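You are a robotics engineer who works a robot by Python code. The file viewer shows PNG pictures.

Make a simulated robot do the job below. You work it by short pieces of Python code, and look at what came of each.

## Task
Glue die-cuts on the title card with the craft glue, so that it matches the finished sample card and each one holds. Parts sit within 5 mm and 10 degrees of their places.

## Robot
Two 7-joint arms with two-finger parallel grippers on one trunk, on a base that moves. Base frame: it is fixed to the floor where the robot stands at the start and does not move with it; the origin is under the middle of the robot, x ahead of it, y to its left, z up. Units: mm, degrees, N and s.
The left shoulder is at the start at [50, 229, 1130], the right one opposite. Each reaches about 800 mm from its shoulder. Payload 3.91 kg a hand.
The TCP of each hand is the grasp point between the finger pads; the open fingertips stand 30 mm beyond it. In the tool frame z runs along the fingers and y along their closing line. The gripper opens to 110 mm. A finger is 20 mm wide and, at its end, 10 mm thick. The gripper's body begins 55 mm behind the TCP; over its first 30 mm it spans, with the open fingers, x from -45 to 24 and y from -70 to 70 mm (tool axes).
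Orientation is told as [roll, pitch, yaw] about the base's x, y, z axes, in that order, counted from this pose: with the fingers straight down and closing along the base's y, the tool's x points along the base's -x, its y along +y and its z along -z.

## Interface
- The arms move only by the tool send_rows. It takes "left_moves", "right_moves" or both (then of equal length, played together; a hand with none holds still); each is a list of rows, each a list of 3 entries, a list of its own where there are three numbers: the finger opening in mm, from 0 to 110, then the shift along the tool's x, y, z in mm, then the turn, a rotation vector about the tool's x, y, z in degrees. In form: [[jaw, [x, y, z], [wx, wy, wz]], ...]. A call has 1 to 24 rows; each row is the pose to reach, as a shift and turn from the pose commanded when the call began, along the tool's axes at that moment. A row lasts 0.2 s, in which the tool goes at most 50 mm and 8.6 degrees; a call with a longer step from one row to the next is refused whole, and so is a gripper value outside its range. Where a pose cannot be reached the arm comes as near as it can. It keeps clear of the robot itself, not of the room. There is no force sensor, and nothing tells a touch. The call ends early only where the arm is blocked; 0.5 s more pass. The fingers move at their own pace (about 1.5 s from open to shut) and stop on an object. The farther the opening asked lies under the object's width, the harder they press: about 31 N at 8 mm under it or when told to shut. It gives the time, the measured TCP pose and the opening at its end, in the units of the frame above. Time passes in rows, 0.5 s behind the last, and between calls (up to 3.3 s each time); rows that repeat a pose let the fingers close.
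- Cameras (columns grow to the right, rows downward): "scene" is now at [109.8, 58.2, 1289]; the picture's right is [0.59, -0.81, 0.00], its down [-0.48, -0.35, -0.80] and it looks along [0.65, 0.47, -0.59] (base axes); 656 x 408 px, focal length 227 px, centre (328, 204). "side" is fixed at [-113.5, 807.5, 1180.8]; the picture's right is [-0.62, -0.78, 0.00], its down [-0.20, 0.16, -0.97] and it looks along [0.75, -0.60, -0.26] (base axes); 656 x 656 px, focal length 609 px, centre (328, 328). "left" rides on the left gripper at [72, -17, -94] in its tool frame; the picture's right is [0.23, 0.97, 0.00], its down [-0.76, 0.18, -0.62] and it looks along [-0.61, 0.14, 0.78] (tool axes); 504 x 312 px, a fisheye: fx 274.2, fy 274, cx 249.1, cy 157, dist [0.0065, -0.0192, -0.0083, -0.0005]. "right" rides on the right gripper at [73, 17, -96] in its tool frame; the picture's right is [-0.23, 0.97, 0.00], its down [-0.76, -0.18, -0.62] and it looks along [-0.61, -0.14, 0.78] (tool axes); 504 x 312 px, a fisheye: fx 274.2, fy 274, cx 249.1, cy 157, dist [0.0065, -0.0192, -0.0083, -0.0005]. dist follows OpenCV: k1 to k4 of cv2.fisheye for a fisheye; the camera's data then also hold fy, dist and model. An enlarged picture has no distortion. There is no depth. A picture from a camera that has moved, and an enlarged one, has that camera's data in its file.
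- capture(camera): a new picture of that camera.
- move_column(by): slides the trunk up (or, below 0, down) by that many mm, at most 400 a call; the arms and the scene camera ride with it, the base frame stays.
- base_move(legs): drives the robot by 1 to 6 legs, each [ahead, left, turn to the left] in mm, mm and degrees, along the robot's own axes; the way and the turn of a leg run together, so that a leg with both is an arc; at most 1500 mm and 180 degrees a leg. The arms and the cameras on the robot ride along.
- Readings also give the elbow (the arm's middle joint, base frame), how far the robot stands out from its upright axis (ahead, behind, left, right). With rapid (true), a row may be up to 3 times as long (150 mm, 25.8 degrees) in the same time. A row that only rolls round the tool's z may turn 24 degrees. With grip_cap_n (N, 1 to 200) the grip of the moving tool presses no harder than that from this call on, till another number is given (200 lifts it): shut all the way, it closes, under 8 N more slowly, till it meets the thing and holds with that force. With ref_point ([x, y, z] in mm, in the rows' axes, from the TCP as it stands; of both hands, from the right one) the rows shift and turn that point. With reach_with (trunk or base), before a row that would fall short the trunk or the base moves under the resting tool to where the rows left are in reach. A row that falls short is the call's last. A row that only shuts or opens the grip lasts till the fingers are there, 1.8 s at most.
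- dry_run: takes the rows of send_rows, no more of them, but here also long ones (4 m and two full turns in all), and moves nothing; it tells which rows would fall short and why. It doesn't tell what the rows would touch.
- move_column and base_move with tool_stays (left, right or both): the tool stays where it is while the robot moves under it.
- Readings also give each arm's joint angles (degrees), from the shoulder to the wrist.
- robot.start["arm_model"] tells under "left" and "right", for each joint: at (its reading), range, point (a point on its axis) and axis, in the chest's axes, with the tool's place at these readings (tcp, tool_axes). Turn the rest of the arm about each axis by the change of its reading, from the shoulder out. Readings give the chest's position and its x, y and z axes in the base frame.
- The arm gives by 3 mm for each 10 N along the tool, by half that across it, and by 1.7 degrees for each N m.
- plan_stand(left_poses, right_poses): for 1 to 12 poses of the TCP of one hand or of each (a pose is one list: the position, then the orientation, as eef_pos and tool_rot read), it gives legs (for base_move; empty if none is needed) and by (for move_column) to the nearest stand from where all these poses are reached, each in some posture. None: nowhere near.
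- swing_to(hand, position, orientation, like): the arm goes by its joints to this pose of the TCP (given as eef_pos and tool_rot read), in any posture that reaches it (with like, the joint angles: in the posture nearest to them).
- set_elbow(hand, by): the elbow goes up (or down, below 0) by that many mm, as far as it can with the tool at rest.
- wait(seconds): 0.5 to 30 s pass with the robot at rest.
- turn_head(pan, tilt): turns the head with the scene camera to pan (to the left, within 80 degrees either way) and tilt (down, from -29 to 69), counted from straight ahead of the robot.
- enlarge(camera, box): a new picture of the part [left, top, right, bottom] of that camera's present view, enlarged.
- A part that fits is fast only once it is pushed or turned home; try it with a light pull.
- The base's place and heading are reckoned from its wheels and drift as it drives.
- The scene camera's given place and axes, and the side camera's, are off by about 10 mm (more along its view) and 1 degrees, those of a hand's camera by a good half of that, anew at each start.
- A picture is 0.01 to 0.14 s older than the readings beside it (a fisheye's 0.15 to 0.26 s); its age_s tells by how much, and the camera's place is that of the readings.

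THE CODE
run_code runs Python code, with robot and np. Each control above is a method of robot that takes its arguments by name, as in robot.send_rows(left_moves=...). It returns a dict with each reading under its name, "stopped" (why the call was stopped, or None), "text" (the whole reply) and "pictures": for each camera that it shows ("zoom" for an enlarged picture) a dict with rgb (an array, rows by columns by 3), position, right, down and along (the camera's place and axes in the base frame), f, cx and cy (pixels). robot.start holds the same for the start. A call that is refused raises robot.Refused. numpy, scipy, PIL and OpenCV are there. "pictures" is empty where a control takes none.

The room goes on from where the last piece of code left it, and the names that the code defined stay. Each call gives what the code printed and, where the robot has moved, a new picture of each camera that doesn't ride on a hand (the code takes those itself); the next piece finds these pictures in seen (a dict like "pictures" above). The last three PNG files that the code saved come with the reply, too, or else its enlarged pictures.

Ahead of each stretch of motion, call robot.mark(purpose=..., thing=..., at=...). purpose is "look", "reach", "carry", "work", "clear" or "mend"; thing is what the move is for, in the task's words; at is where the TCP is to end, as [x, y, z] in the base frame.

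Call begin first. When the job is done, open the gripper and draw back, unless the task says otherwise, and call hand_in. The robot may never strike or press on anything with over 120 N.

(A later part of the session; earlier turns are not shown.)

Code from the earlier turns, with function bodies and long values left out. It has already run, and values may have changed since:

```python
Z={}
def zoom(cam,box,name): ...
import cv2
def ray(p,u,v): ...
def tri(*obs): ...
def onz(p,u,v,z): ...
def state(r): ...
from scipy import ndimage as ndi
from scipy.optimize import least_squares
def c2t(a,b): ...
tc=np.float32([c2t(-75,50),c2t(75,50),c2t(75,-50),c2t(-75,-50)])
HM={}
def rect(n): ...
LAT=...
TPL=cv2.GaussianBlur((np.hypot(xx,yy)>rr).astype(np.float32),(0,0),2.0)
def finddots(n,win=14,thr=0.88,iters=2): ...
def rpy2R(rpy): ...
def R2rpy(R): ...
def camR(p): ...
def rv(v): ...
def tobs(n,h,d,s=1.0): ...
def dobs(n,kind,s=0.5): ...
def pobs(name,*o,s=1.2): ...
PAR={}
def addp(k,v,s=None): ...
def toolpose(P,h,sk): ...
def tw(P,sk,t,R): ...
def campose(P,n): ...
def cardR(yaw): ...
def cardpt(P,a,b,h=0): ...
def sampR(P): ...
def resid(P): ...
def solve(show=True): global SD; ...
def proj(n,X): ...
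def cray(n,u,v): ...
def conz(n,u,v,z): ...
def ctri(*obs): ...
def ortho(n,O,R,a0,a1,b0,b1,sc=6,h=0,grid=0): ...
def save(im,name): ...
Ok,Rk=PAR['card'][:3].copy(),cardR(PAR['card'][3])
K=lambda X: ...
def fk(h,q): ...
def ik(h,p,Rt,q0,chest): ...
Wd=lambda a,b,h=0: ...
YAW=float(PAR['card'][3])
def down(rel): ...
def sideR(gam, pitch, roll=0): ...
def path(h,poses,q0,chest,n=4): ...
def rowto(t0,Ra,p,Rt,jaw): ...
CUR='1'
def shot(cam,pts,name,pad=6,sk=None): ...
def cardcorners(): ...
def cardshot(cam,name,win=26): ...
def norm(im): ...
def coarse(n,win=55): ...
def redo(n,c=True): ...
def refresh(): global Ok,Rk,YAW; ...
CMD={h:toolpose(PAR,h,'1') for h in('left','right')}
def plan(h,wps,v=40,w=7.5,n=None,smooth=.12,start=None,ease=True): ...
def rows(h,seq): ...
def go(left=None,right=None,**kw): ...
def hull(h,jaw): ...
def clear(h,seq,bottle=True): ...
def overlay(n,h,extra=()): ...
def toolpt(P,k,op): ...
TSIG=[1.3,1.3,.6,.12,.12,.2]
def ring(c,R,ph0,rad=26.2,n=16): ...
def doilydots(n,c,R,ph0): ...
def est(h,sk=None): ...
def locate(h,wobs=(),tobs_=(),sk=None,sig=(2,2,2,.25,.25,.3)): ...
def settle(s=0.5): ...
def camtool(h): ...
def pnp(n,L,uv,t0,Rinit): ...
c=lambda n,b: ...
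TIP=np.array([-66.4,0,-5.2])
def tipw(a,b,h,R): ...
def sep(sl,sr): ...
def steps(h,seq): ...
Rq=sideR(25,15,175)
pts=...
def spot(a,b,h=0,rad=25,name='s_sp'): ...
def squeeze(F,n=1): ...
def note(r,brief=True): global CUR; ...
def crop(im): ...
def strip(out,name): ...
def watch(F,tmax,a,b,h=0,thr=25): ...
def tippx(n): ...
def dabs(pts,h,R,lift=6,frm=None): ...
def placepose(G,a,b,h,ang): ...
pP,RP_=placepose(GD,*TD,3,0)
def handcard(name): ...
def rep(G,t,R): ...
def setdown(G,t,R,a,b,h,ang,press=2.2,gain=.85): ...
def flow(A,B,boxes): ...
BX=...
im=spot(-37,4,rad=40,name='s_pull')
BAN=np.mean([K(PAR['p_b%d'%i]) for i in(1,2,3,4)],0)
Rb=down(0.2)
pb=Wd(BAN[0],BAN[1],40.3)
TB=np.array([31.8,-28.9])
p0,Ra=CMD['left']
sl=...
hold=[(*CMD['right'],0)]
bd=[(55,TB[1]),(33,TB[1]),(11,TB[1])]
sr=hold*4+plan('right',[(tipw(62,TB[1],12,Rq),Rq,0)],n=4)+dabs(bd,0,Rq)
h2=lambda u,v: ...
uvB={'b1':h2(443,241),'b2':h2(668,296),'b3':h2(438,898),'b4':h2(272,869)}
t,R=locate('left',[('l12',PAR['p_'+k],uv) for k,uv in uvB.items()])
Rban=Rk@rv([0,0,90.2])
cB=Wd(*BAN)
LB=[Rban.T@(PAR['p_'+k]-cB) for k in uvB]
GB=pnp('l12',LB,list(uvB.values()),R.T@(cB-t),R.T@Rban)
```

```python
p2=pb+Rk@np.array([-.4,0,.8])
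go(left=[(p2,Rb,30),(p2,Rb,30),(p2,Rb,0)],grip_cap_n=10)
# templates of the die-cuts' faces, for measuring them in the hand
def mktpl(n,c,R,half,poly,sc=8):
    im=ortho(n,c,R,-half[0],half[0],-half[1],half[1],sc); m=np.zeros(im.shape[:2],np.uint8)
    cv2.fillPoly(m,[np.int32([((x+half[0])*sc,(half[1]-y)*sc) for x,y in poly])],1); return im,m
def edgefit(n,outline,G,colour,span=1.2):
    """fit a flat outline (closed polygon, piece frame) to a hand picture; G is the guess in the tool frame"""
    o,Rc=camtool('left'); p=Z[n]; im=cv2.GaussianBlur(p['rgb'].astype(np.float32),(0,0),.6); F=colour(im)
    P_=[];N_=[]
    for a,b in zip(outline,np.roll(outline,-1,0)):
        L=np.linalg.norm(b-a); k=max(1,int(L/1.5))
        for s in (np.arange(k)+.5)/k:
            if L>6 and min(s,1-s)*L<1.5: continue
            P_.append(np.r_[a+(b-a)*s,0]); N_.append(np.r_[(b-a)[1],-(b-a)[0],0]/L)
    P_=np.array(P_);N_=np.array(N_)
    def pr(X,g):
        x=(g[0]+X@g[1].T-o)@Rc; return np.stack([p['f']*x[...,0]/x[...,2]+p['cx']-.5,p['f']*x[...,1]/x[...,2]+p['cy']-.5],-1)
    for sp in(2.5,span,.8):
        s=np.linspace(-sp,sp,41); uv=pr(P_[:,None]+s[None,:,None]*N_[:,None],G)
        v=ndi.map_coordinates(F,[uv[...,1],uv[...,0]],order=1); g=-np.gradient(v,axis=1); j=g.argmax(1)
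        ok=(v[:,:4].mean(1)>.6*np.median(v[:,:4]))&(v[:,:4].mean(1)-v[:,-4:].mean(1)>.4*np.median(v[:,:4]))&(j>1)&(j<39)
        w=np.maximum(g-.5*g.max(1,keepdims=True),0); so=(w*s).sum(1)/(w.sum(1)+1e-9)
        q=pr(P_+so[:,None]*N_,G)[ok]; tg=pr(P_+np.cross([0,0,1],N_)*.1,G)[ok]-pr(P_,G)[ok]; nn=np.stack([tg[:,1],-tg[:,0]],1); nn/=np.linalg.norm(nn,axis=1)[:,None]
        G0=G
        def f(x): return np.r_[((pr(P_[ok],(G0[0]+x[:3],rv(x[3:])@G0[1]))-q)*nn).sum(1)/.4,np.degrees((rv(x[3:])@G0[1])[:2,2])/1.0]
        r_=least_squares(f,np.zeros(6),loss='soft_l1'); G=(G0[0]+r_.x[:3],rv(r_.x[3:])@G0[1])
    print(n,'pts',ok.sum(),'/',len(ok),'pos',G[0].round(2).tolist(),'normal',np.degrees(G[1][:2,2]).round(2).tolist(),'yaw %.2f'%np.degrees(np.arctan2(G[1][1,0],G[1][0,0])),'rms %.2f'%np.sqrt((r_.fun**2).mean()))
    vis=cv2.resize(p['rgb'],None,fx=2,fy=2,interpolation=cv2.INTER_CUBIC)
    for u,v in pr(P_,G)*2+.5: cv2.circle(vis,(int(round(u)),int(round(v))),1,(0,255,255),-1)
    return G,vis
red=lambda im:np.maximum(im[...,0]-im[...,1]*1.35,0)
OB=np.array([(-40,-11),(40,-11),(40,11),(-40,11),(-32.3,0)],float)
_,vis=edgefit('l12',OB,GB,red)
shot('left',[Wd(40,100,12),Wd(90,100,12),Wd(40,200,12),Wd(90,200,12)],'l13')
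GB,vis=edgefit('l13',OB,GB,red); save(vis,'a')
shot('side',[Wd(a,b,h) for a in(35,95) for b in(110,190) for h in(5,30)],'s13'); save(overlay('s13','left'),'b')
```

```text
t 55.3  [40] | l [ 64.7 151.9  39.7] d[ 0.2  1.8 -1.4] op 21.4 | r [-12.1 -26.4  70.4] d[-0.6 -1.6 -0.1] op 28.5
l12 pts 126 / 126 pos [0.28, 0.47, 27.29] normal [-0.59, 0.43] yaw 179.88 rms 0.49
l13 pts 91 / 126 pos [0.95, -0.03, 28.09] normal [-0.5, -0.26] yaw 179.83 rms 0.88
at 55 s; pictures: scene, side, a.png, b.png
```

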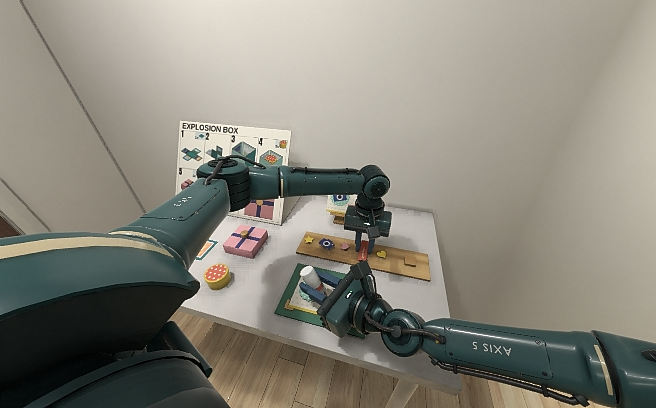

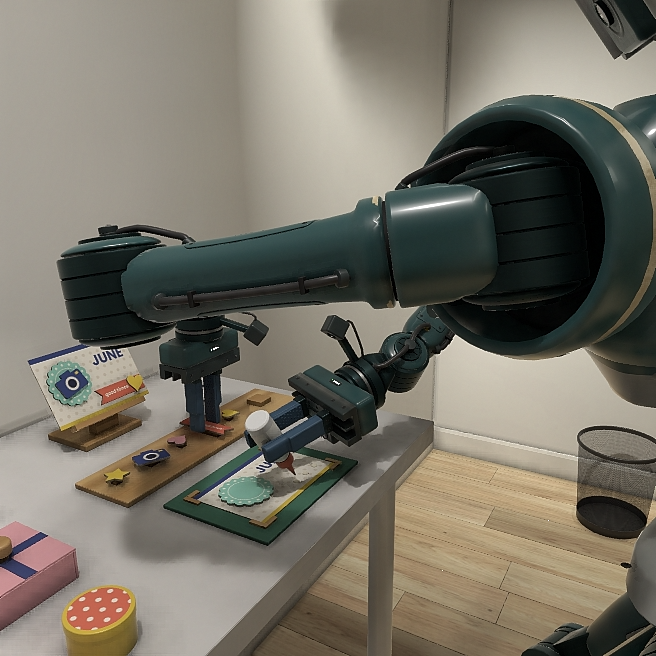

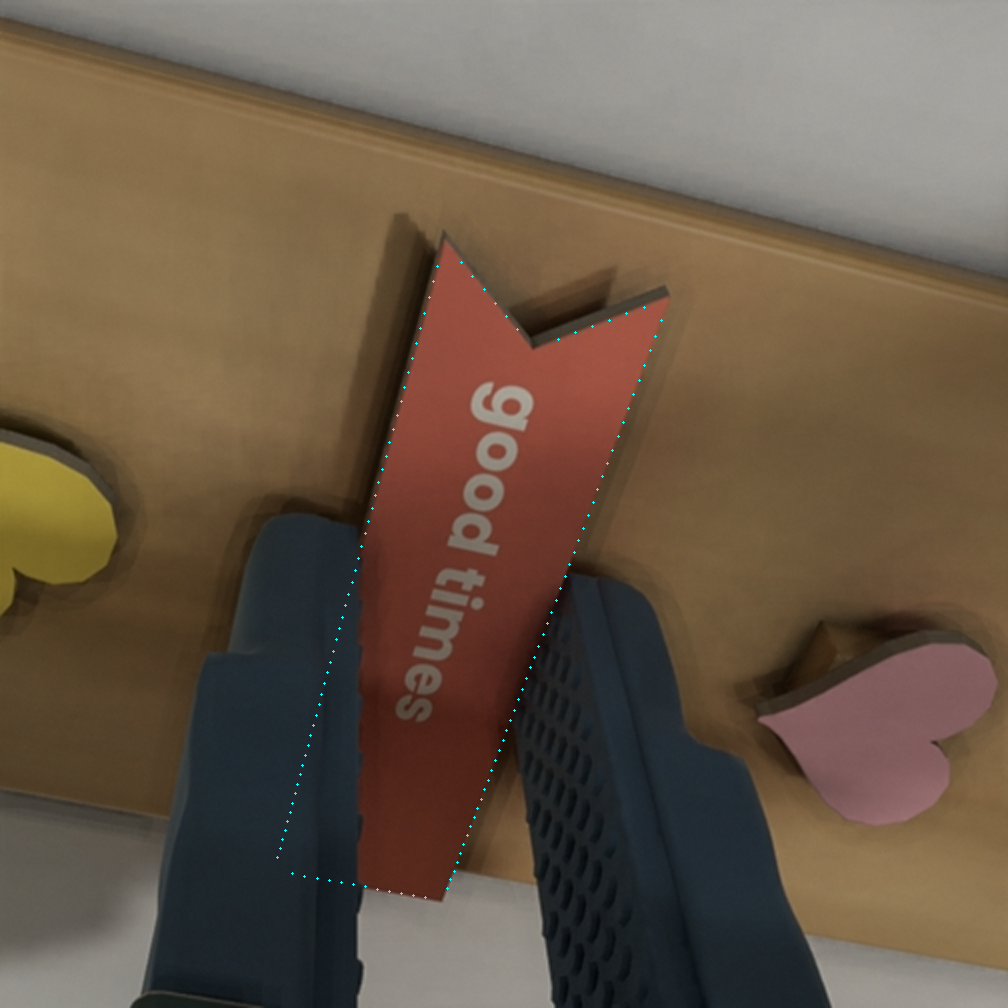

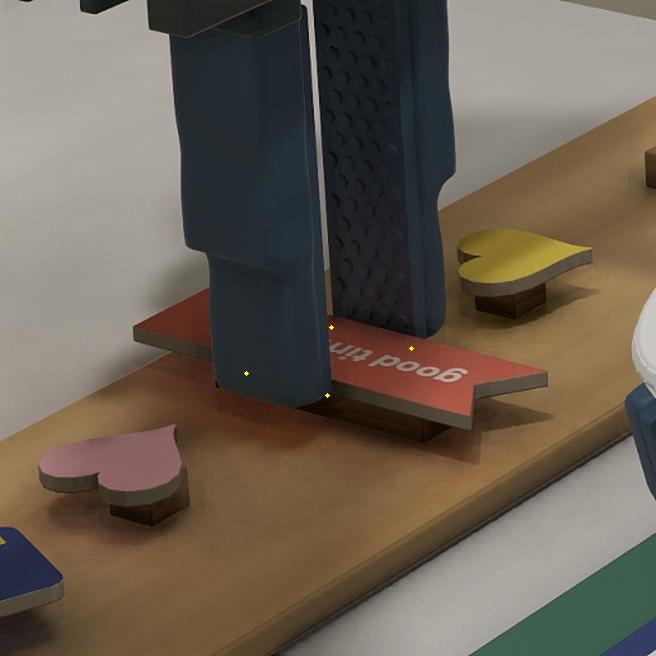

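```python
pP,RP_=placepose(GB,*TB,3,0); print(K(pP),R2rpy(RP_)[2]-YAW)
p0,Ra=CMD['left']
sr=plan('right',[(tipw(45,-30,22,Rq),Rq,0),(tipw(205,-30,28,Rq),Rq,0)],n=8)
s1=[(p0+[0,0,6],Ra,0),(p0+[0,0,20],Ra,0)]
s2=plan('left',[(p0+Rk@np.array([-3,-15,30]),down(-7),0),(pP+Rk@np.array([0,10,32]),down(-85),0),(pP+[0,0,14],RP_,0)],n=14,start=s1[-1],smooth=.06)
sl=s1+s2+[(pP+[0,0,9],RP_,0)]
print(sep(sl,sr),steps('right',sr),steps('left',sl))
assert sep(sl,sr)>20
tx=robot.dry_run(left_moves=rows('left',sl))['text']; print(tx); assert 'short' not in tx
robot.mark(purpose='carry',thing='banner die-cut',at=[float(x) for x in pP])
go(left=sl,right=sr); settle()
t,R=handcard('l14')
shot('left',[t+R@(GB[0]+GB[1]@np.array([x,y,0])) for x in(-46,46) for y in(-18,18)],'l14b')
GB,vis=edgefit('l14b',OB,GB,red); rep(GB,t,R); save(Z['l14']['rgb'],'a'); save(spot(30,-25,rad=50),'b')
```

```text
[ 32.7 -28.9  31.1] -90.17008702128757
28.7 (np.float64(28.1), np.float64(0.0)) (np.float64(16.2), np.float64(6.95))
every row is in reach
t 59.0  [41] | l [ 31.6 -28.   39.7] d[-1.1  0.9 -0.4] op 21.4 | r [181.9 -25.8  89.9] d[-0.5  0.1 -0.6] op 28.5
t 59.5  [42] | l [ 31.7 -27.9  40. ] d[-1.   1.  -0.1] op 21.4 | r [182.  -25.8  90. ] d[-0.5  0.  -0.5] op 28.5
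l14 7 dots rms 0.25
rms 0.40 sd [0.18, 0.16, 0.36, 0.17, 0.22, 0.08]
left est [31.68, -27.48, 39.59] est-cmd [0.92, 1.49, -0.5] [-0.02, 0.22, -0.23]
l14b pts 82 / 126 pos [0.57, 0.07, 28.83] normal [-0.03, -0.36] yaw 179.98 rms 0.85
piece at [31.08, -27.51, 10.76] angle -0.37 tilt [0.09, -0.15]
at 60 s; pictures: scene, side, a.png, b.png
```

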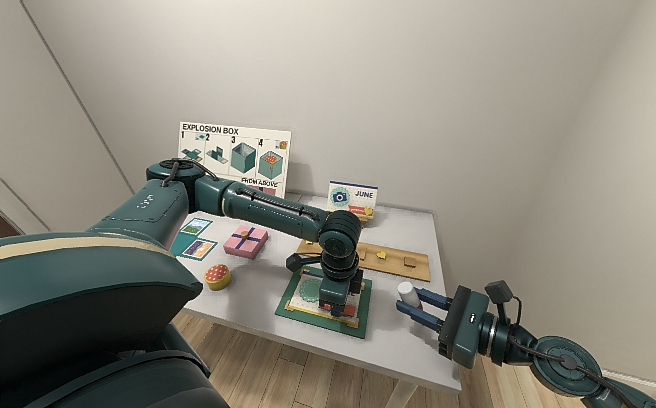

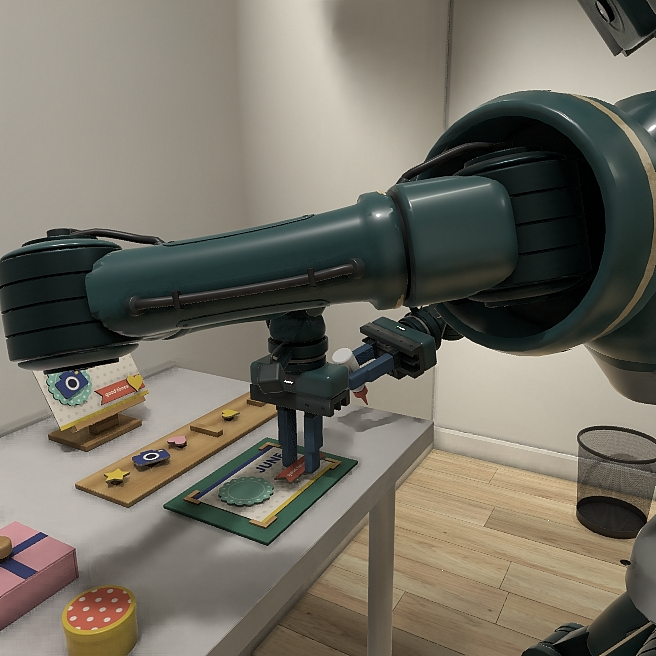

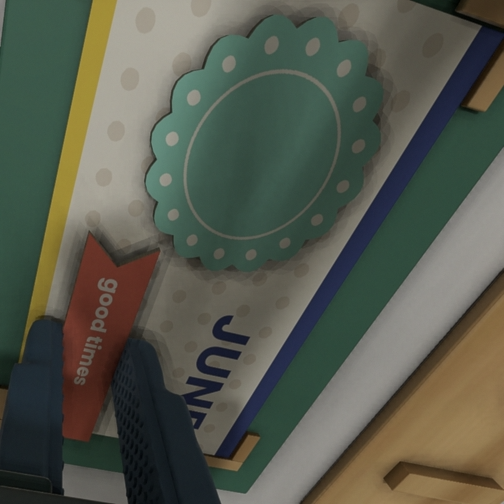

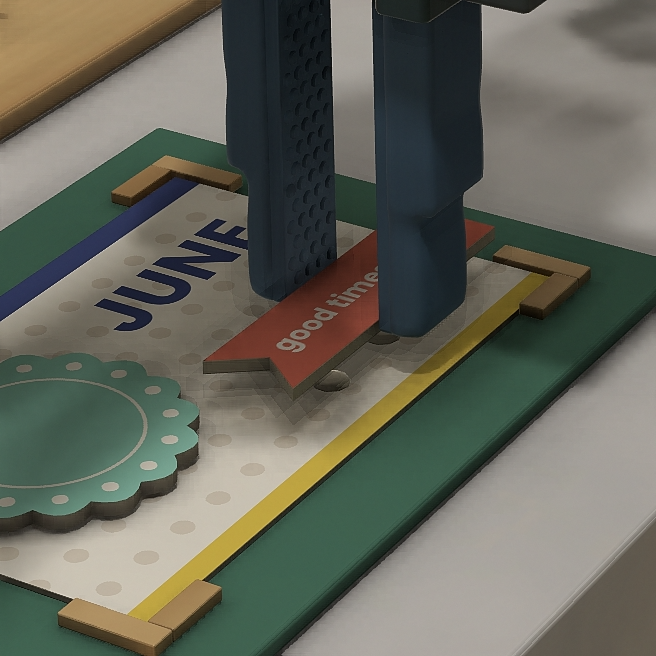

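```python
GB=(np.array([.7,0,28.5]),GB[1])
sq=setdown(GB,t,R,*TB,3,0,press=3.2)
robot.mark(purpose='work',thing='banner die-cut',at=[float(x) for x in pP])
go(left=sq); settle(3.5)
t,R=handcard('l15')
shot('left',[t+R@(GB[0]+GB[1]@np.array([x,y,0])) for x in(-46,46) for y in(-18,18)],'l15b')
G2,vis=edgefit('l15b',OB,GB,red); rep(G2,t,R); save(spot(30,-25,rad=50),'b')
pts=[Wd(150,-70,0),Wd(150,10,130),Wd(270,-70,130),Wd(270,10,0)]
shot('side',pts,'s15r'); shot('scene',pts,'h15r'); addp('t_right_'+CUR,np.zeros(6),TSIG); addp('h_'+CUR,np.zeros(6),[1.5,1.5,.5,.05,.05,.1]); tr,Rr=toolpose(PAR,'right',CUR)
save(overlay('s15r','right',[tr+Rr@TIP]),'c')
```

```text
t 61.0  [43] | l [ 32.  -29.8  30.2] d[-1.5  0.2  1.4] op 21.4 | r [182.1 -26.1  90.1] d[-0.4 -0.2 -0.4] op 28.5
t 64.5  [44] | l [ 32.1 -29.7  30.2] d[-1.3  0.3  1.4] op 21.4 | r [182.1 -26.1  90.2] d[-0.4 -0.2 -0.3] op 28.5
l15 few dots 4
Traceback (most recent call last):
  File "code53", line 6, in <module>
    t,R=handcard('l15')
        ~~~~~~~~^^^^^^^
  File "code45", line 14, in handcard
    DOTS[name]=finddots(name,win=16,thr=0.85,iters=2); A,B=DOTS[name]
                                                       ^^^
TypeError: cannot unpack non-iterable NoneType object
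at 65 s; pictures: scene, side, 234_zoom.png
```

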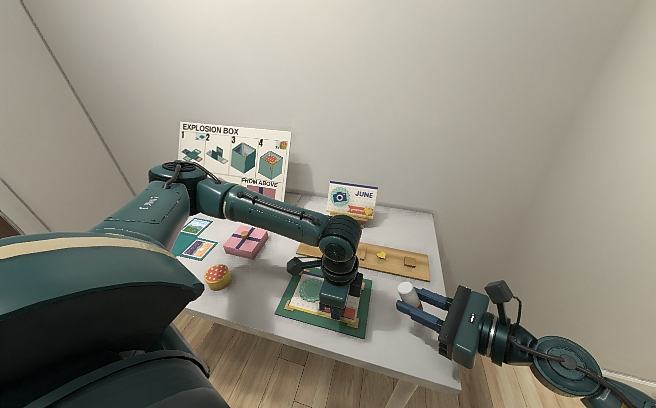

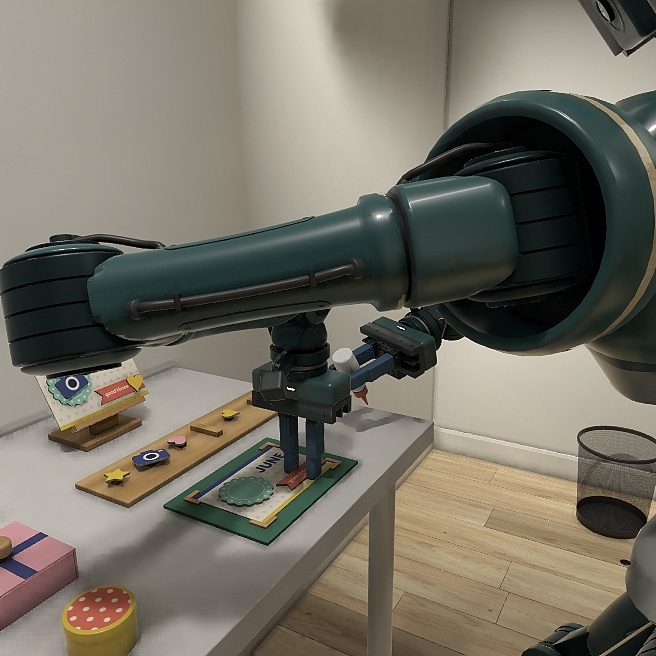

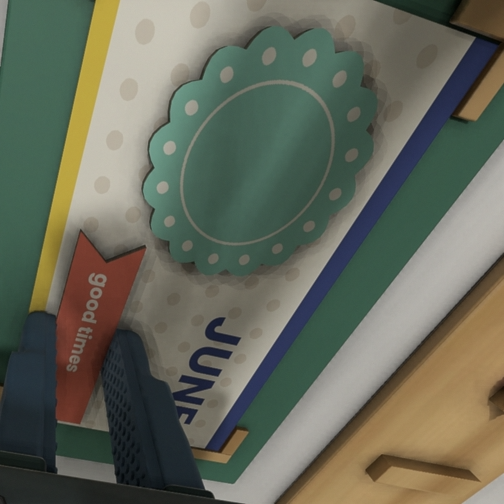

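```python
DC=Wd(-36.74,4.52,3.1); RDC=ring(DC,Rk,0,26.25)
def finddots2(n,win=14,thr=.8):
    g=rect(n).astype(np.float32).mean(2); g=cv2.GaussianBlur(g,(0,0),1.5); bg=cv2.GaussianBlur(ndi.grey_closing(g,size=(37,37)),(0,0),4); g=(g/np.maximum(bg,1)).astype(np.float32)
    m=cv2.matchTemplate(g,TPL,cv2.TM_CCOEFF_NORMED); A=[];B=[]
    for a,b in LAT:
        if np.hypot(a*1.0165+36.7,b*1.0165-4.5)<37: continue
        x,y=np.round(c2t(a,b)).astype(int)-26; w=m[y-win:y+win+1,x-win:x+win+1]; j,i=np.unravel_index(w.argmax(),w.shape)
        if w[j,i]<thr or not(0<i<2*win and 0<j<2*win): continue
        dx=0.5*(w[j,i-1]-w[j,i+1])/(w[j,i-1]-2*w[j,i]+w[j,i+1]); dy=0.5*(w[j-1,i]-w[j+1,i])/(w[j-1,i]-2*w[j,i]+w[j+1,i])
        A.append((a,b));B.append((x+26-win+i+dx,y+26-win+j+dy))
    return (np.array(A),cv2.perspectiveTransform(np.array([B]),HM[n])[0]) if A else ([],[])
def handcard(name,doily=True):
    shot('left',np.r_[cardcorners(),[cardpt(PAR,0,-50),cardpt(PAR,0,50)]],name,pad=0)
    for it in range(2):
        HM[name]=cv2.getPerspectiveTransform(tc,np.float32(proj(name,cardcorners())))
        A,B=finddots2(name,win=18 if it==0 else 8); ob=[(name,cardpt(PAR,*a),b) for a,b in zip(A,B)]
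        if doily:
            d=doilydots(name,DC,Rk,0); ob+=[(name,RDC[k],d[k]) for k in d]
        print(len(A),'card dots',len(ob)-len(A),'doily dots'); o=locate('left',ob)
    return o
t,R=handcard('l15')
shot('left',[t+R@(GB[0]+GB[1]@np.array([x,y,0])) for x in(-46,46) for y in(-18,18)],'l15b')
G2,vis=edgefit('l15b',OB,GB,red); rep(G2,t,R); save(vis,'a'); save(spot(30,-25,rad=45,name='s15'),'b')
pts=[Wd(150,-70,0),Wd(150,10,130),Wd(270,-70,130),Wd(270,10,0)]
shot('side',pts,'s15r'); shot('scene',pts,'h15r'); addp('t_right_'+CUR,np.zeros(6),TSIG); addp('h_'+CUR,np.zeros(6),[1.5,1.5,.5,.05,.05,.1]); tr,Rr=toolpose(PAR,'right',CUR)
save(overlay('s15r','right',[tr+Rr@TIP]),'c')
```

```text
18 card dots 16 doily dots
rms 0.99 sd [0.12, 0.09, 0.25, 0.14, 0.18, 0.06]
left est [32.19, -29.11, 31.29] est-cmd [0.36, 1.5, 2.49] [-0.23, 0.12, -0.59]
18 card dots 16 doily dots
rms 0.56 sd [0.12, 0.09, 0.25, 0.14, 0.18, 0.06]
left est [32.12, -29.12, 31.53] est-cmd [0.33, 1.57, 2.73] [-0.31, 0.24, -0.63]
l15b pts 80 / 126 pos [0.62, 0.06, 28.73] normal [-0.0, -0.59] yaw 179.97 rms 0.84
piece at [31.61, -29.22, 2.79] angle -0.40 tilt [-0.21, -0.25]
at 65 s; pictures: a.png, b.png, c.png
```

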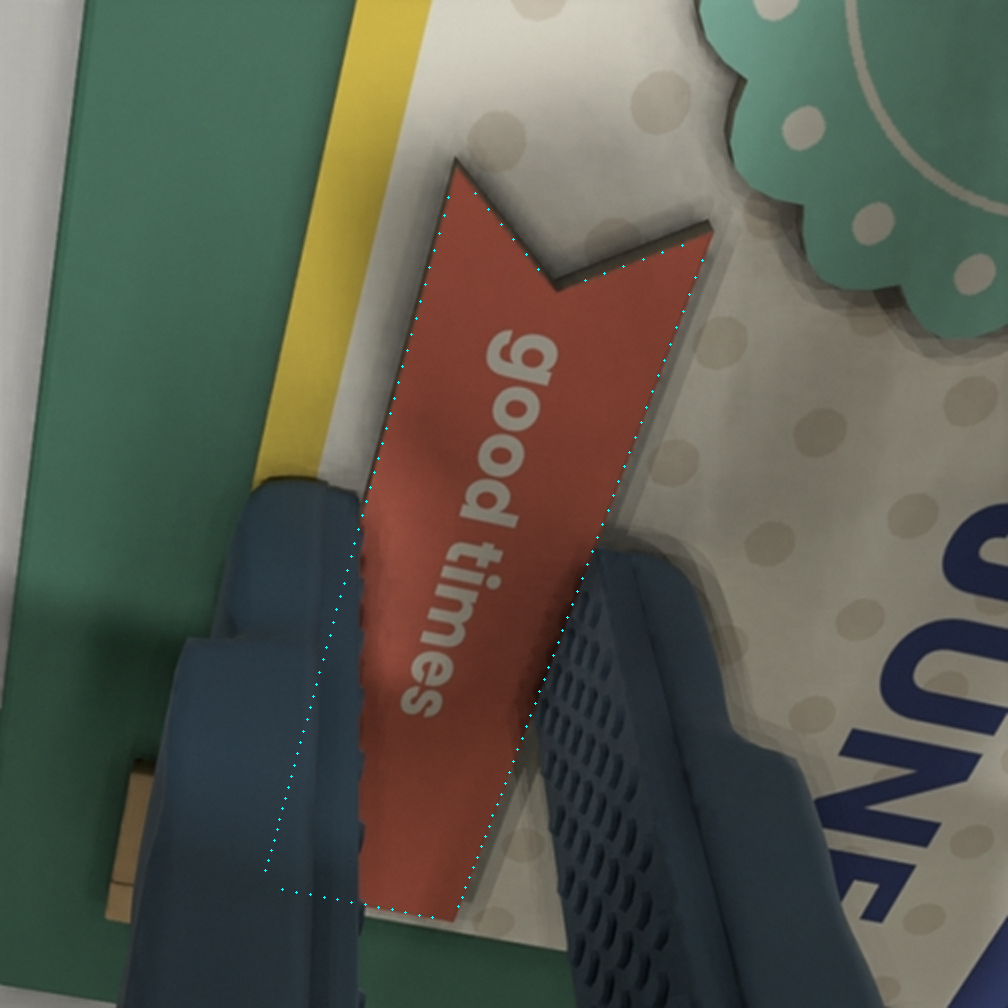

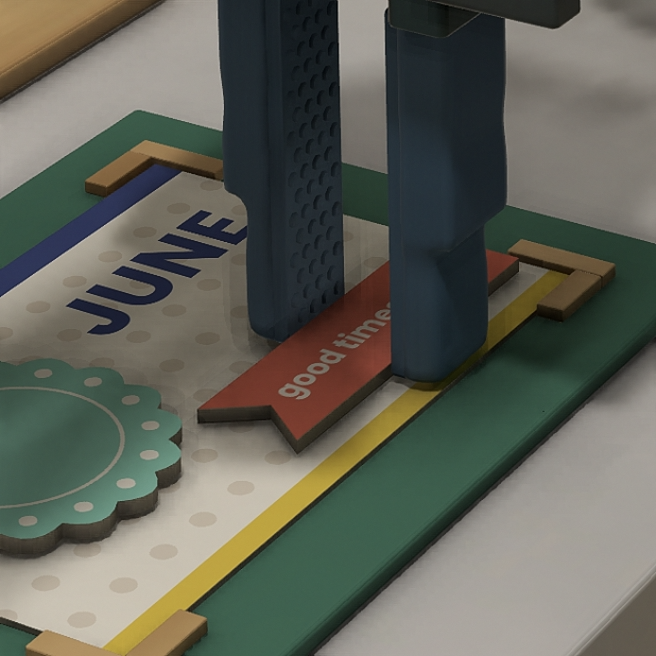

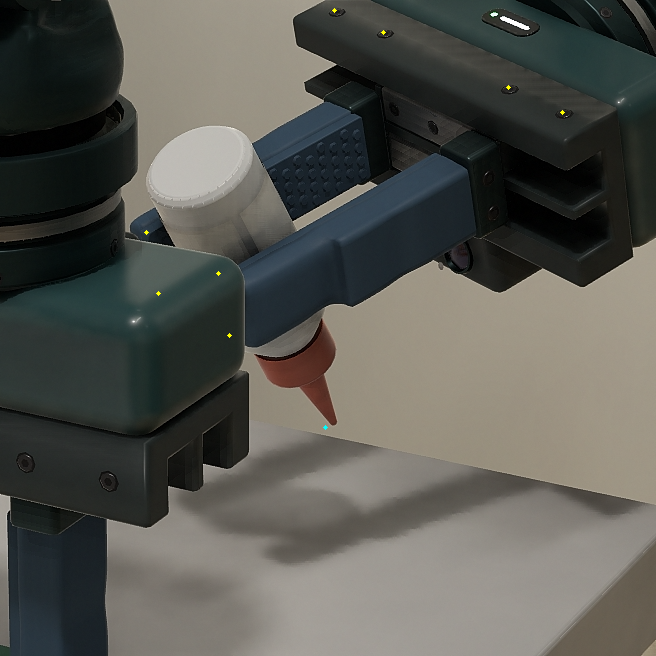

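```python
save(overlay('h15r','right',[tr+Rr@TIP]),'c'); SKR=CUR
def pulltest(over,a,b,boxes,up=1.1):
    A=spot(a,b,rad=45,name='s_pre'); p0,Ra=CMD['left']
    go(left=[(p0+[0,0,over*.7],Ra,0),(p0+[0,0,over+up*.5],Ra,0),(p0+[0,0,over+up],Ra,0)],grip_cap_n=2); settle()
    B=spot(a,b,rad=45,name='s_pull')
    bx={}
    for k,(X,w) in boxes.items():
        u,v=proj('s_pre',X).astype(int); bx[k]=(max(u-w,0),max(v-w*2//3,0),u+w,v+w*2//3)
    flow(A,B,bx); return A,B
robot.mark(purpose='work',thing='banner die-cut',at=[float(x) for x in pP+[0,0,1]])
A,B=pulltest(2.7,30,-25,{'banner':(Wd(8,-29,3),50),'JUNE':(Wd(25,22,0),50),'doily':(Wd(-18,0,3),50),'bracket':(Wd(76,-52,1),45)})
save(B,'b')
```

```text
t 65.3  [45] | l [ 33.  -29.4  32.3] d[-0.5  0.5 -0.3] op 22.0 | r [182.  -25.8  90.1] d[-0.5  0.  -0.4] op 28.5
t 65.8  [46] | l [ 32.8 -29.4  32.6] d[-0.7  0.6  0. ] op 22.0 | r [182.1 -25.8  90.2] d[-0.4  0.1 -0.3] op 28.5
banner -1.7 -5.1 (1.00)
JUNE -1.8 -4.6 (1.01)
doily -1.9 -4.5 (0.68)
bracket 1.1 -1.2 (0.43)
at 66 s; pictures: scene, side, c.png, b.png
```

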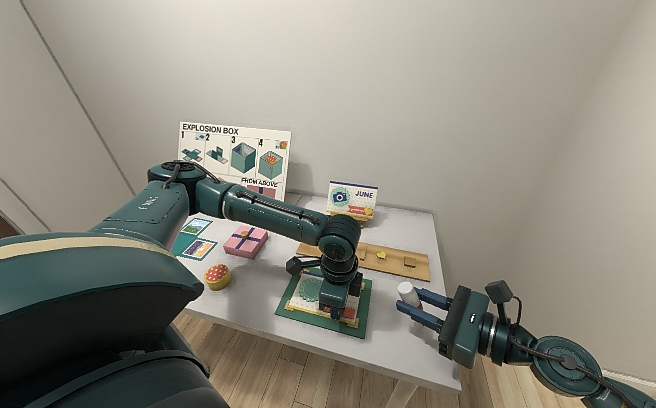

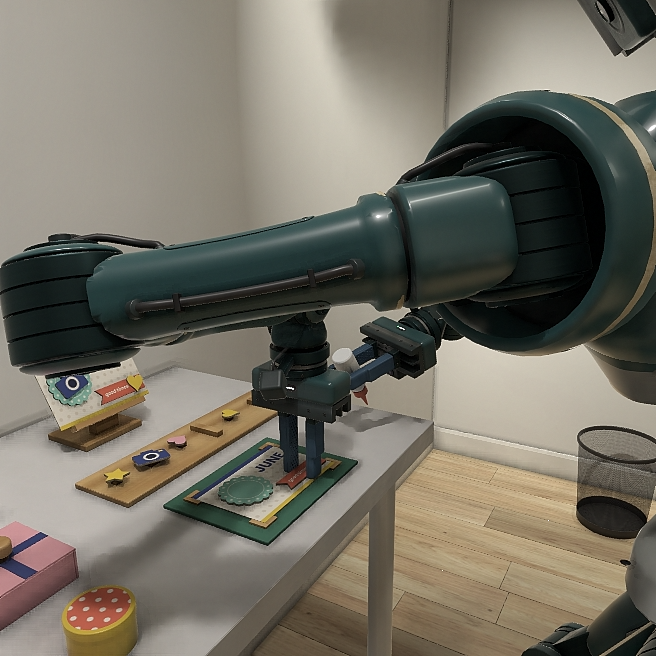

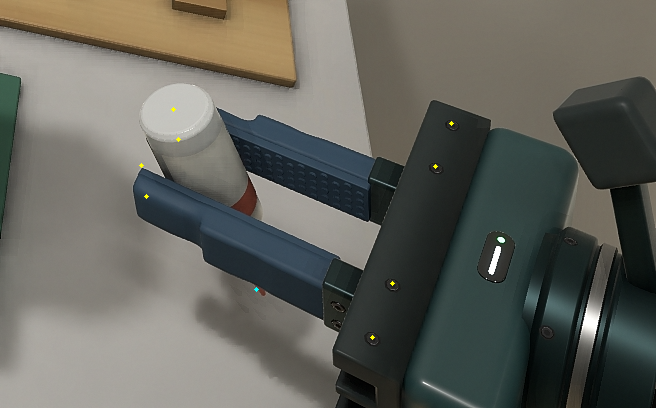

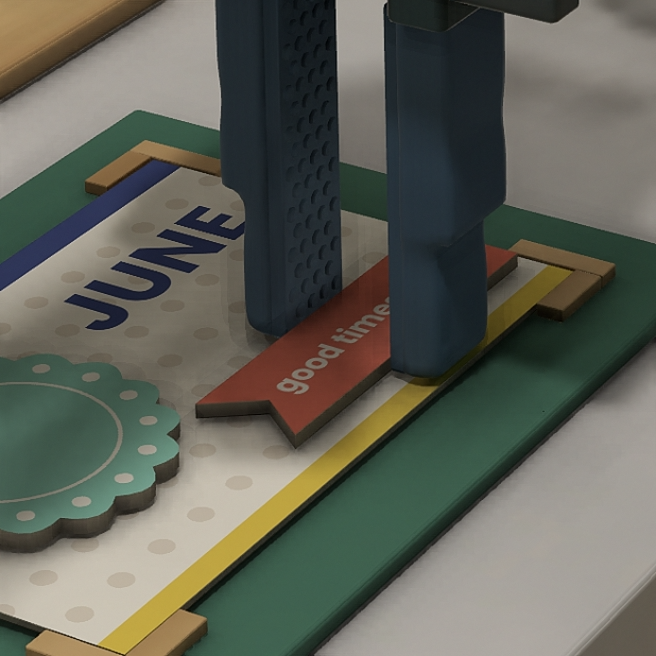

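```python
ob=[('s15r',toolpt(PAR,k,0),np.array(uv)) for k,uv in{'s+2':(336,12),'s+1':(385,34),'s-1':(510,90),'s-2':(564,114)}.items()]+[('h15r',toolpt(PAR,k,0),np.array(uv)) for k,uv in{'s+2':(451,125),'s+1':(435,168),'s-1':(392,285),'s-2':(372,339)}.items()]
tr,Rr=locate('right',(),ob,sk=SKR)
X,e=ctri(('s15r',333,424),('h15r',264,294)); print('tip',K(X),e,'in tool',Rr.T@(X-tr),'rel to cmd',CMD['right'][1].T@(X-CMD['right'][0]))
# outlines from the sample, and poses on the tray
Os,Rs=PAR['sample'][:3],sampR(PAR)
blue=lambda im:np.maximum(im[...,2]-im[...,1]*1.15,0)
yel=lambda im:np.maximum(im[...,1]-im[...,2]*1.6,0)
def contour(n,O,R,a0,a1,b0,b1,h,col,seed,sc=10):
    im=ortho(n,O,R,a0,a1,b0,b1,sc,h); F=cv2.GaussianBlur(col(im.astype(np.float32)),(0,0),1.2)
    x,y=int((seed[0]-a0)*sc),int((b1-seed[1])*sc); th=.5*np.median(F[y-6:y+6,x-6:x+6])
    lab,_=ndi.label(F>th); m=ndi.binary_fill_holes(lab==lab[y,x]).astype(np.uint8)
    c=max(cv2.findContours(m,cv2.RETR_EXTERNAL,cv2.CHAIN_APPROX_NONE)[0],key=len)[:,0].astype(float)
    M=cv2.moments(m); cen=np.array([a0+M['m10']/M['m00']/sc,b1-M['m01']/M['m00']/sc])
    vis=im.copy(); vis[c[:,1].astype(int),c[:,0].astype(int)]=(255,0,255)
    return np.stack([a0+c[:,0]/sc,b1-c[:,1]/sc],1),cen,M['m00']/sc**2,vis
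from scipy.spatial import cKDTree
def r2(d): a=np.radians(d); return np.array([[np.cos(a),-np.sin(a)],[np.sin(a),np.cos(a)]])
def relang(A,ca,B,cb,g):
    T=cKDTree(B-cb); an=np.arange(g-12,g+12,.1); e=[np.minimum(T.query((A-ca)@r2(x).T)[0],1).mean() for x in an]; return an[np.argmin(e)],min(e)
CS=contour('s_sample',Os,Rs,-66,-6,-25,35,6,blue,(-50,-5)); CT=contour('s_p2',Ok,Rk,-71,-11,120,180,12.35,blue,(-56,150))
HS=contour('s_sample',Os,Rs,28,88,-58,2,6,lambda im:yel(im)*(np.arange(im.shape[0])[:,None]<447),(58,-30)); HY=contour('l3_b',Ok,Rk,85,145,120,180,12.35,yel,(116,148))
for nm,S_,T_,g in(('camera',CS,CT,-40.5),('heart',HS,HY,54.5)): print(nm,'sample',S_[1].round(2).tolist(),round(S_[2]),'tray',T_[1].round(2).tolist(),round(T_[2]),'turn',relang(S_[0],S_[1],T_[0],T_[1],g))
save(np.concatenate([np.concatenate([CS[3],CT[3]],1),np.concatenate([HS[3],HY[3]],1)],0),'a')
```

```text
rms 0.16 sd [0.37, 0.28, 0.34, 0.25, 0.19, 0.2]
right est [182.22, -26.57, 89.7] est-cmd [-0.74, 0.01, -0.84] [-0.09, -0.07, 0.29]
tip [208.  -31.   27.5] [0.02, 0.02] in tool [-67.    0.8  -8.2] rel to cmd [-67.7   0.2  -8.1]
camera sample [-36.95, 3.32] 1134 tray [-40.49, 149.51] 1121 turn (np.float64(-39.89999999999982), np.float64(0.1308558126545568))
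heart sample [57.87, -27.32] 407 tray [115.02, 150.1] 425 turn (np.float64(55.10000000000018), np.float64(0.238663102901504))
at 66 s; pictures: a.png
```

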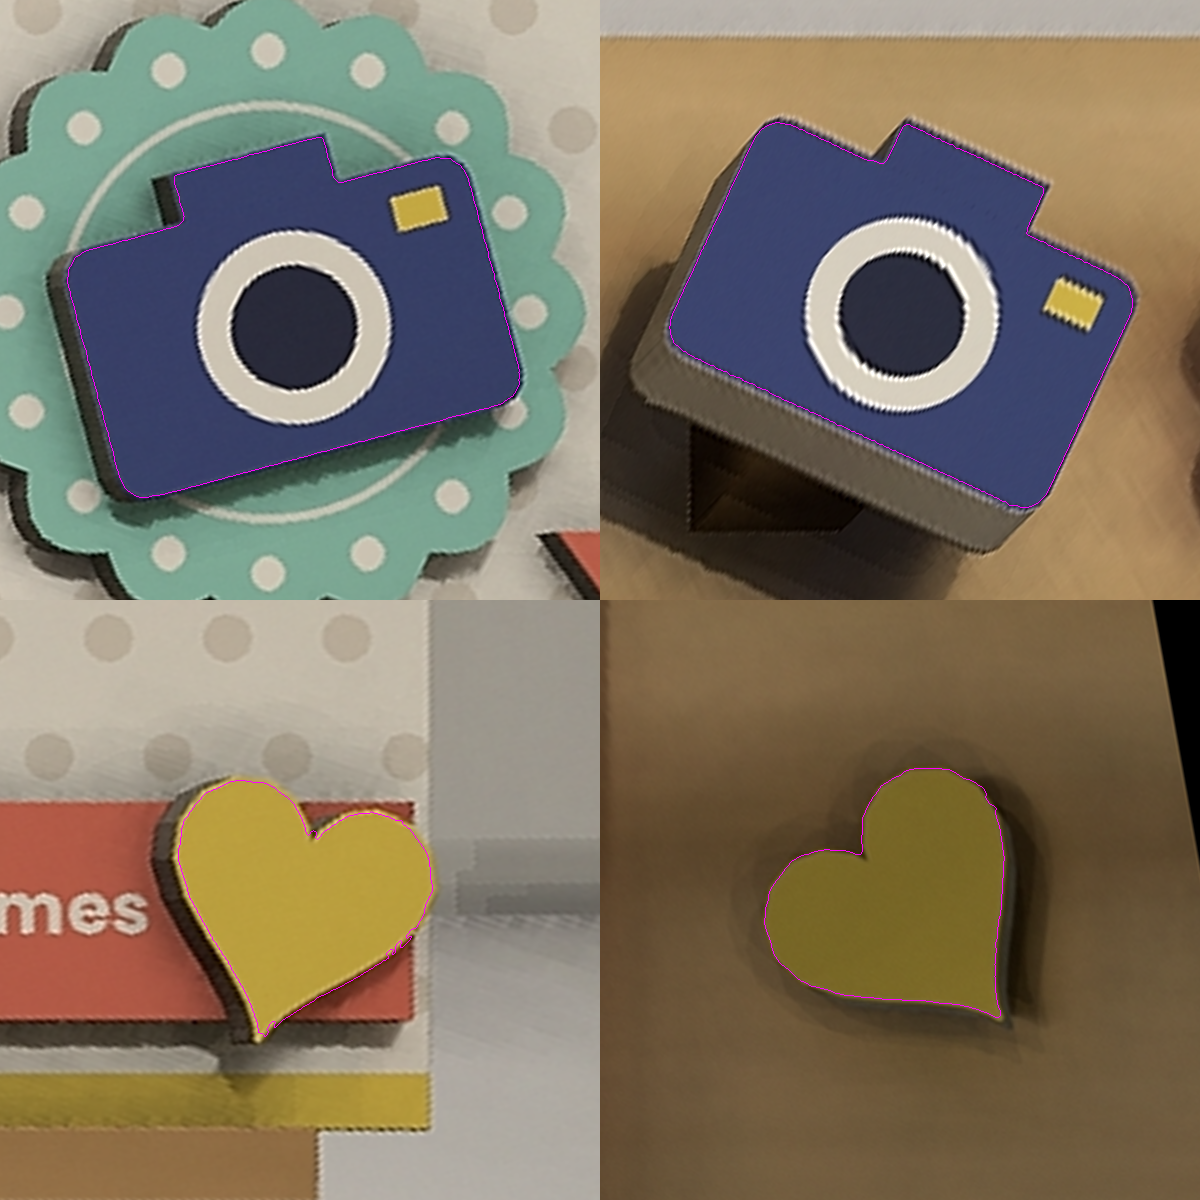

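```python
TIP=np.array([-67.2,.6,-8.2])
p0,Ra=CMD['left']
robot.mark(purpose='clear',thing='banner die-cut',at=[float(x) for x in p0-[0,0,1.7]])
go(left=[(p0-[0,0,1.2],Ra,0),(p0-[0,0,1.7],Ra,0),(p0-[0,0,1.7],Ra,0),(p0-[0,0,1.7],Ra,31)])
TC=np.array([-36.95,3.32]); Rc_=down(-25.9); pc=Wd(*CT[1],40.6)
p0,Ra=CMD['left']
s0=[(p0+[0,0,9],Ra,31)]
sl=s0+plan('left',[(p0+[0,0,36],Ra,31),(pc+[0,0,30],Rc_,51),(pc+[0,0,9],Rc_,51)],n=12,start=s0[0],smooth=.07)+[(pc+[0,0,3],Rc_,51),(pc+[0,0,.8],Rc_,51),(pc,Rc_,51)]
hold=[(*CMD['right'],0)]
ax=np.array([np.cos(np.radians(14)),np.sin(np.radians(14))]); c0=TC+[.3,-1]
cd=[tuple(c0+9*ax),tuple(c0-9*ax)]
sr=hold*4+plan('right',[(tipw(20,-10,24,Rq),Rq,0),(tipw(*(c0+12*ax),15,Rq),Rq,0)],n=9)+dabs(cd,3.3,Rq)
print(len(sl),len(sr),sep(sl,sr),steps('left',sl),steps('right',sr),clear('right',sr)[0])
assert sep(sl,sr)>20 and len(sr)<=24
robot.mark(purpose='reach',thing='camera die-cut',at=[float(x) for x in pc])
go(left=sl,right=sr)
save(spot(-30,0,rad=45),'a')
def resamp(c,cen,ang,step=12):
    q=(c[::step]-cen)@r2(-ang).T
    if np.sum(q[:,0]*np.roll(q[:,1],-1)-q[:,1]*np.roll(q[:,0],-1))<0: q=q[::-1]
    return q
OC=resamp(CS[0],CS[1],14); OH=resamp(HY[0],HY[1],40.1)
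addp('t_left_'+CUR,np.zeros(6),TSIG); t,R=toolpose(PAR,'left',CUR); cC=Wd(*CT[1],12.35); RC=Rk@rv([0,0,-25.9])
shot('left',ring(cC,Rk,0,42),'l16'); GC,vis=edgefit('l16',OC,(R.T@(cC-t),R.T@RC),blue); save(vis,'b')
shot('side',[cC+Rk@np.array([a,b,h]) for a in(-40,40) for b in(-30,30) for h in(-8,20)],'s16'); save(overlay('s16','left'),'c')
```

```text
t 66.9  [47] | l [ 32.6 -28.5  31.8] d[-0.9  1.5  0.9] op 30.6 | r [182.  -25.8  90.1] d[-0.5  0.  -0.4] op 28.5
16 23 19.5 (np.float64(20.1), np.float64(6.63)) (np.float64(29.7), np.float64(0.0)) 35.8
Traceback (most recent call last):
  File "code57", line 15, in <module>
    assert sep(sl,sr)>20 and len(sr)<=24
           ^^^^^^^^^^^^^^^^^^^^^^^^^^^^^
AssertionError
at 67 s; pictures: scene, side
```

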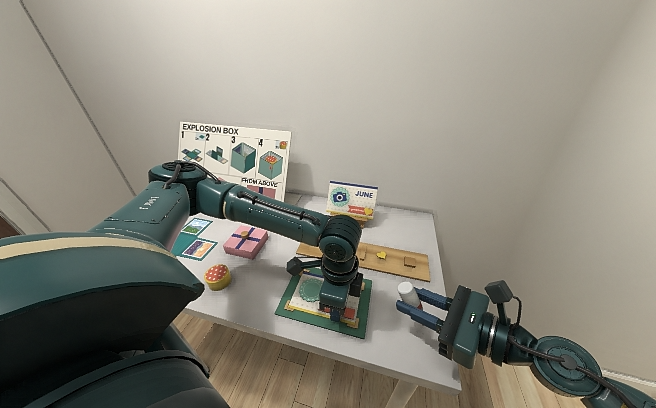

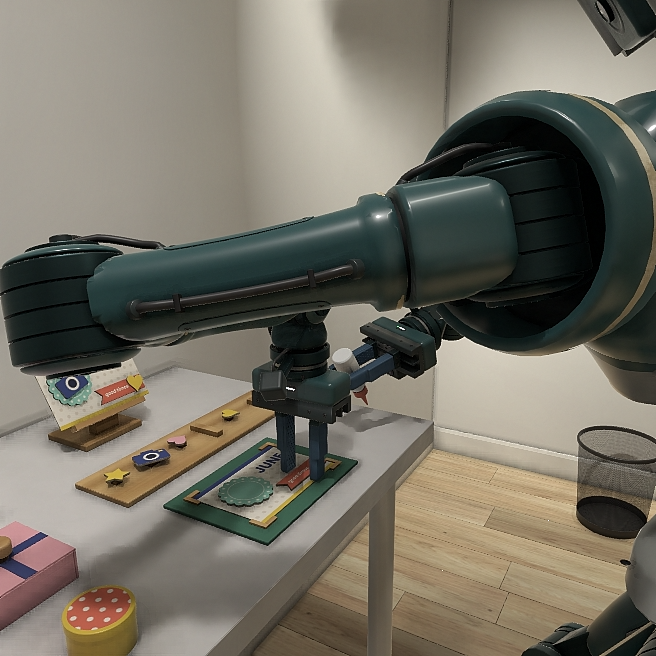

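```python
sl2=sl+[sl[-1]]*(len(sr)-len(sl)); print([sep([a],[b]) for a,b in zip(sl2,sr)])
for g in(10,15):
    R_=sideR(g,15,175); s_=hold*5+plan('right',[(tipw(20,-10,24,R_),R_,0),(tipw(*(c0+12*ax),15,R_),R_,0)],n=9)+dabs(cd,3.3,R_)
    print(g,len(s_),[sep([a],[b]) for a,b in zip(sl2+[sl2[-1]],s_)],robot.dry_run(right_moves=rows('right',s_))['text'])
```

```text
[74.9, 78.5, 79.8, 69.6, 48.8, 24.4, 19.5, 24.0, 22.5, 42.4, 57.9, 53.8, 44.6, 45.4, 47.4, 48.0, 48.0, 44.4, 50.9, 52.3, 52.2, 52.2, 49.5]
10 24 [74.9, 78.5, 79.8, 69.6, 65.6, 52.2, 40.6, 48.6, 42.2, 52.0, 71.5, 59.4, 41.6, 37.4, 37.3, 36.7, 36.5, 36.5, 38.6, 41.4, 44.4, 44.2, 44.2, 40.1] right hand would fall short: row 12, 13, 14, 15, 16, 17, 18, 19, 20, 21, 22, 23, 24 (row 12: the arm would meet the other arm; short by 15.0 mm and 1.0 degrees; the last pose is in reach with the trunk moved by 100.0 mm; with reach_with the robot looks for a place from which the rows are in reach)
15 24 [74.9, 78.5, 79.8, 69.6, 65.6, 52.2, 40.0, 47.1, 40.5, 49.0, 71.2, 63.4, 45.8, 40.9, 40.6, 40.0, 39.9, 39.9, 41.5, 45.5, 46.2, 46.1, 46.1, 44.3] right hand would fall short: row 12, 13, 14, 15, 16, 17, 18, 19, 20, 21, 22, 23, 24 (row 12: the arm would meet the other arm; short by 16.0 mm and 1.0 degrees; the last pose is in reach with the trunk moved by -250.0 mm; with reach_with the robot looks for a place from which the rows are in reach)
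at 67 s; pictures: scene, side
```

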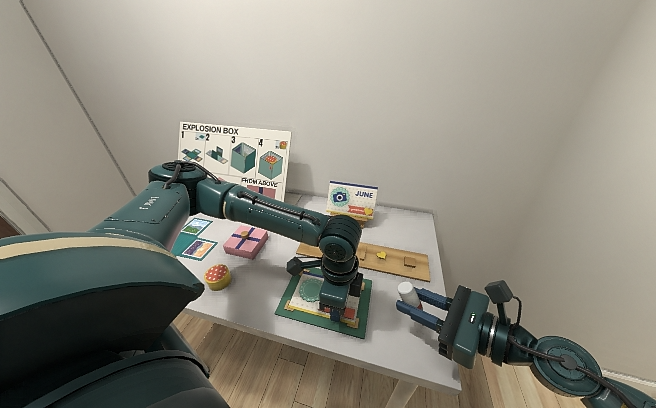

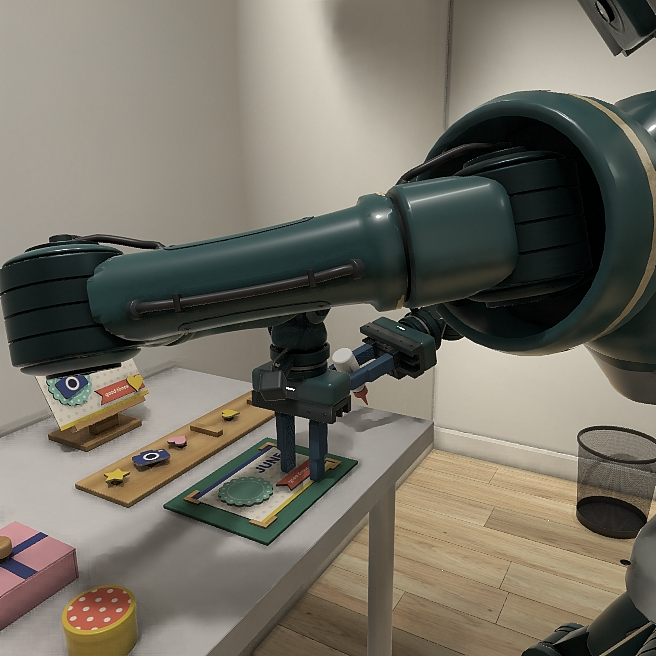

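```python
sr=hold*5+plan('right',[(tipw(20,-10,24,Rq),Rq,0),(tipw(*(c0+12*ax),15,Rq),Rq,0)],n=9)+dabs(cd,3.3,Rq)
sl2=sl+[sl[-1]]*(len(sr)-len(sl))
tx=robot.dry_run(left_moves=rows('left',sl2),right_moves=rows('right',sr))['text']; print(len(sr),sep(sl,sr),tx)
assert sep(sl,sr)>20 and len(sr)<=24 and 'short' not in tx
robot.mark(purpose='reach',thing='camera die-cut',at=[float(x) for x in pc])
go(left=sl,right=sr)
save(spot(-30,0,rad=45),'a')
def resamp(c,cen,ang,step=12):
    q=(c[::step]-cen)@r2(-ang).T
    if np.sum(q[:,0]*np.roll(q[:,1],-1)-q[:,1]*np.roll(q[:,0],-1))<0: q=q[::-1]
    return q
OC=resamp(CS[0],CS[1],14); OH=resamp(HY[0],HY[1],40.1)
addp('t_left_'+CUR,np.zeros(6),TSIG); t,R=toolpose(PAR,'left',CUR); cC=Wd(*CT[1],12.35); RC=Rk@rv([0,0,-25.9])
shot('left',ring(cC,Rk,0,42),'l16'); GC,vis=edgefit('l16',OC,(R.T@(cC-t),R.T@RC),blue); save(vis,'b')
shot('side',[cC+Rk@np.array([a,b,h]) for a in(-40,40) for b in(-30,30) for h in(-8,20)],'s16'); save(overlay('s16','left'),'c')
```

```text
24 37.6 every row is in reach
t 72.2  [48] | l [-40.1 150.1  40.3] d[ 0.4  0.6 -0.3] op 51.0 | r [-72.6   4.8  72.7] d[-1.6 -0.2 -1.1] op 28.5
l16 pts 110 / 110 pos [1.51, -0.12, 27.28] normal [-0.19, -0.31] yaw -90.56 rms 0.62
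at 72 s; pictures: scene, side, a.png, b.png, c.png
```

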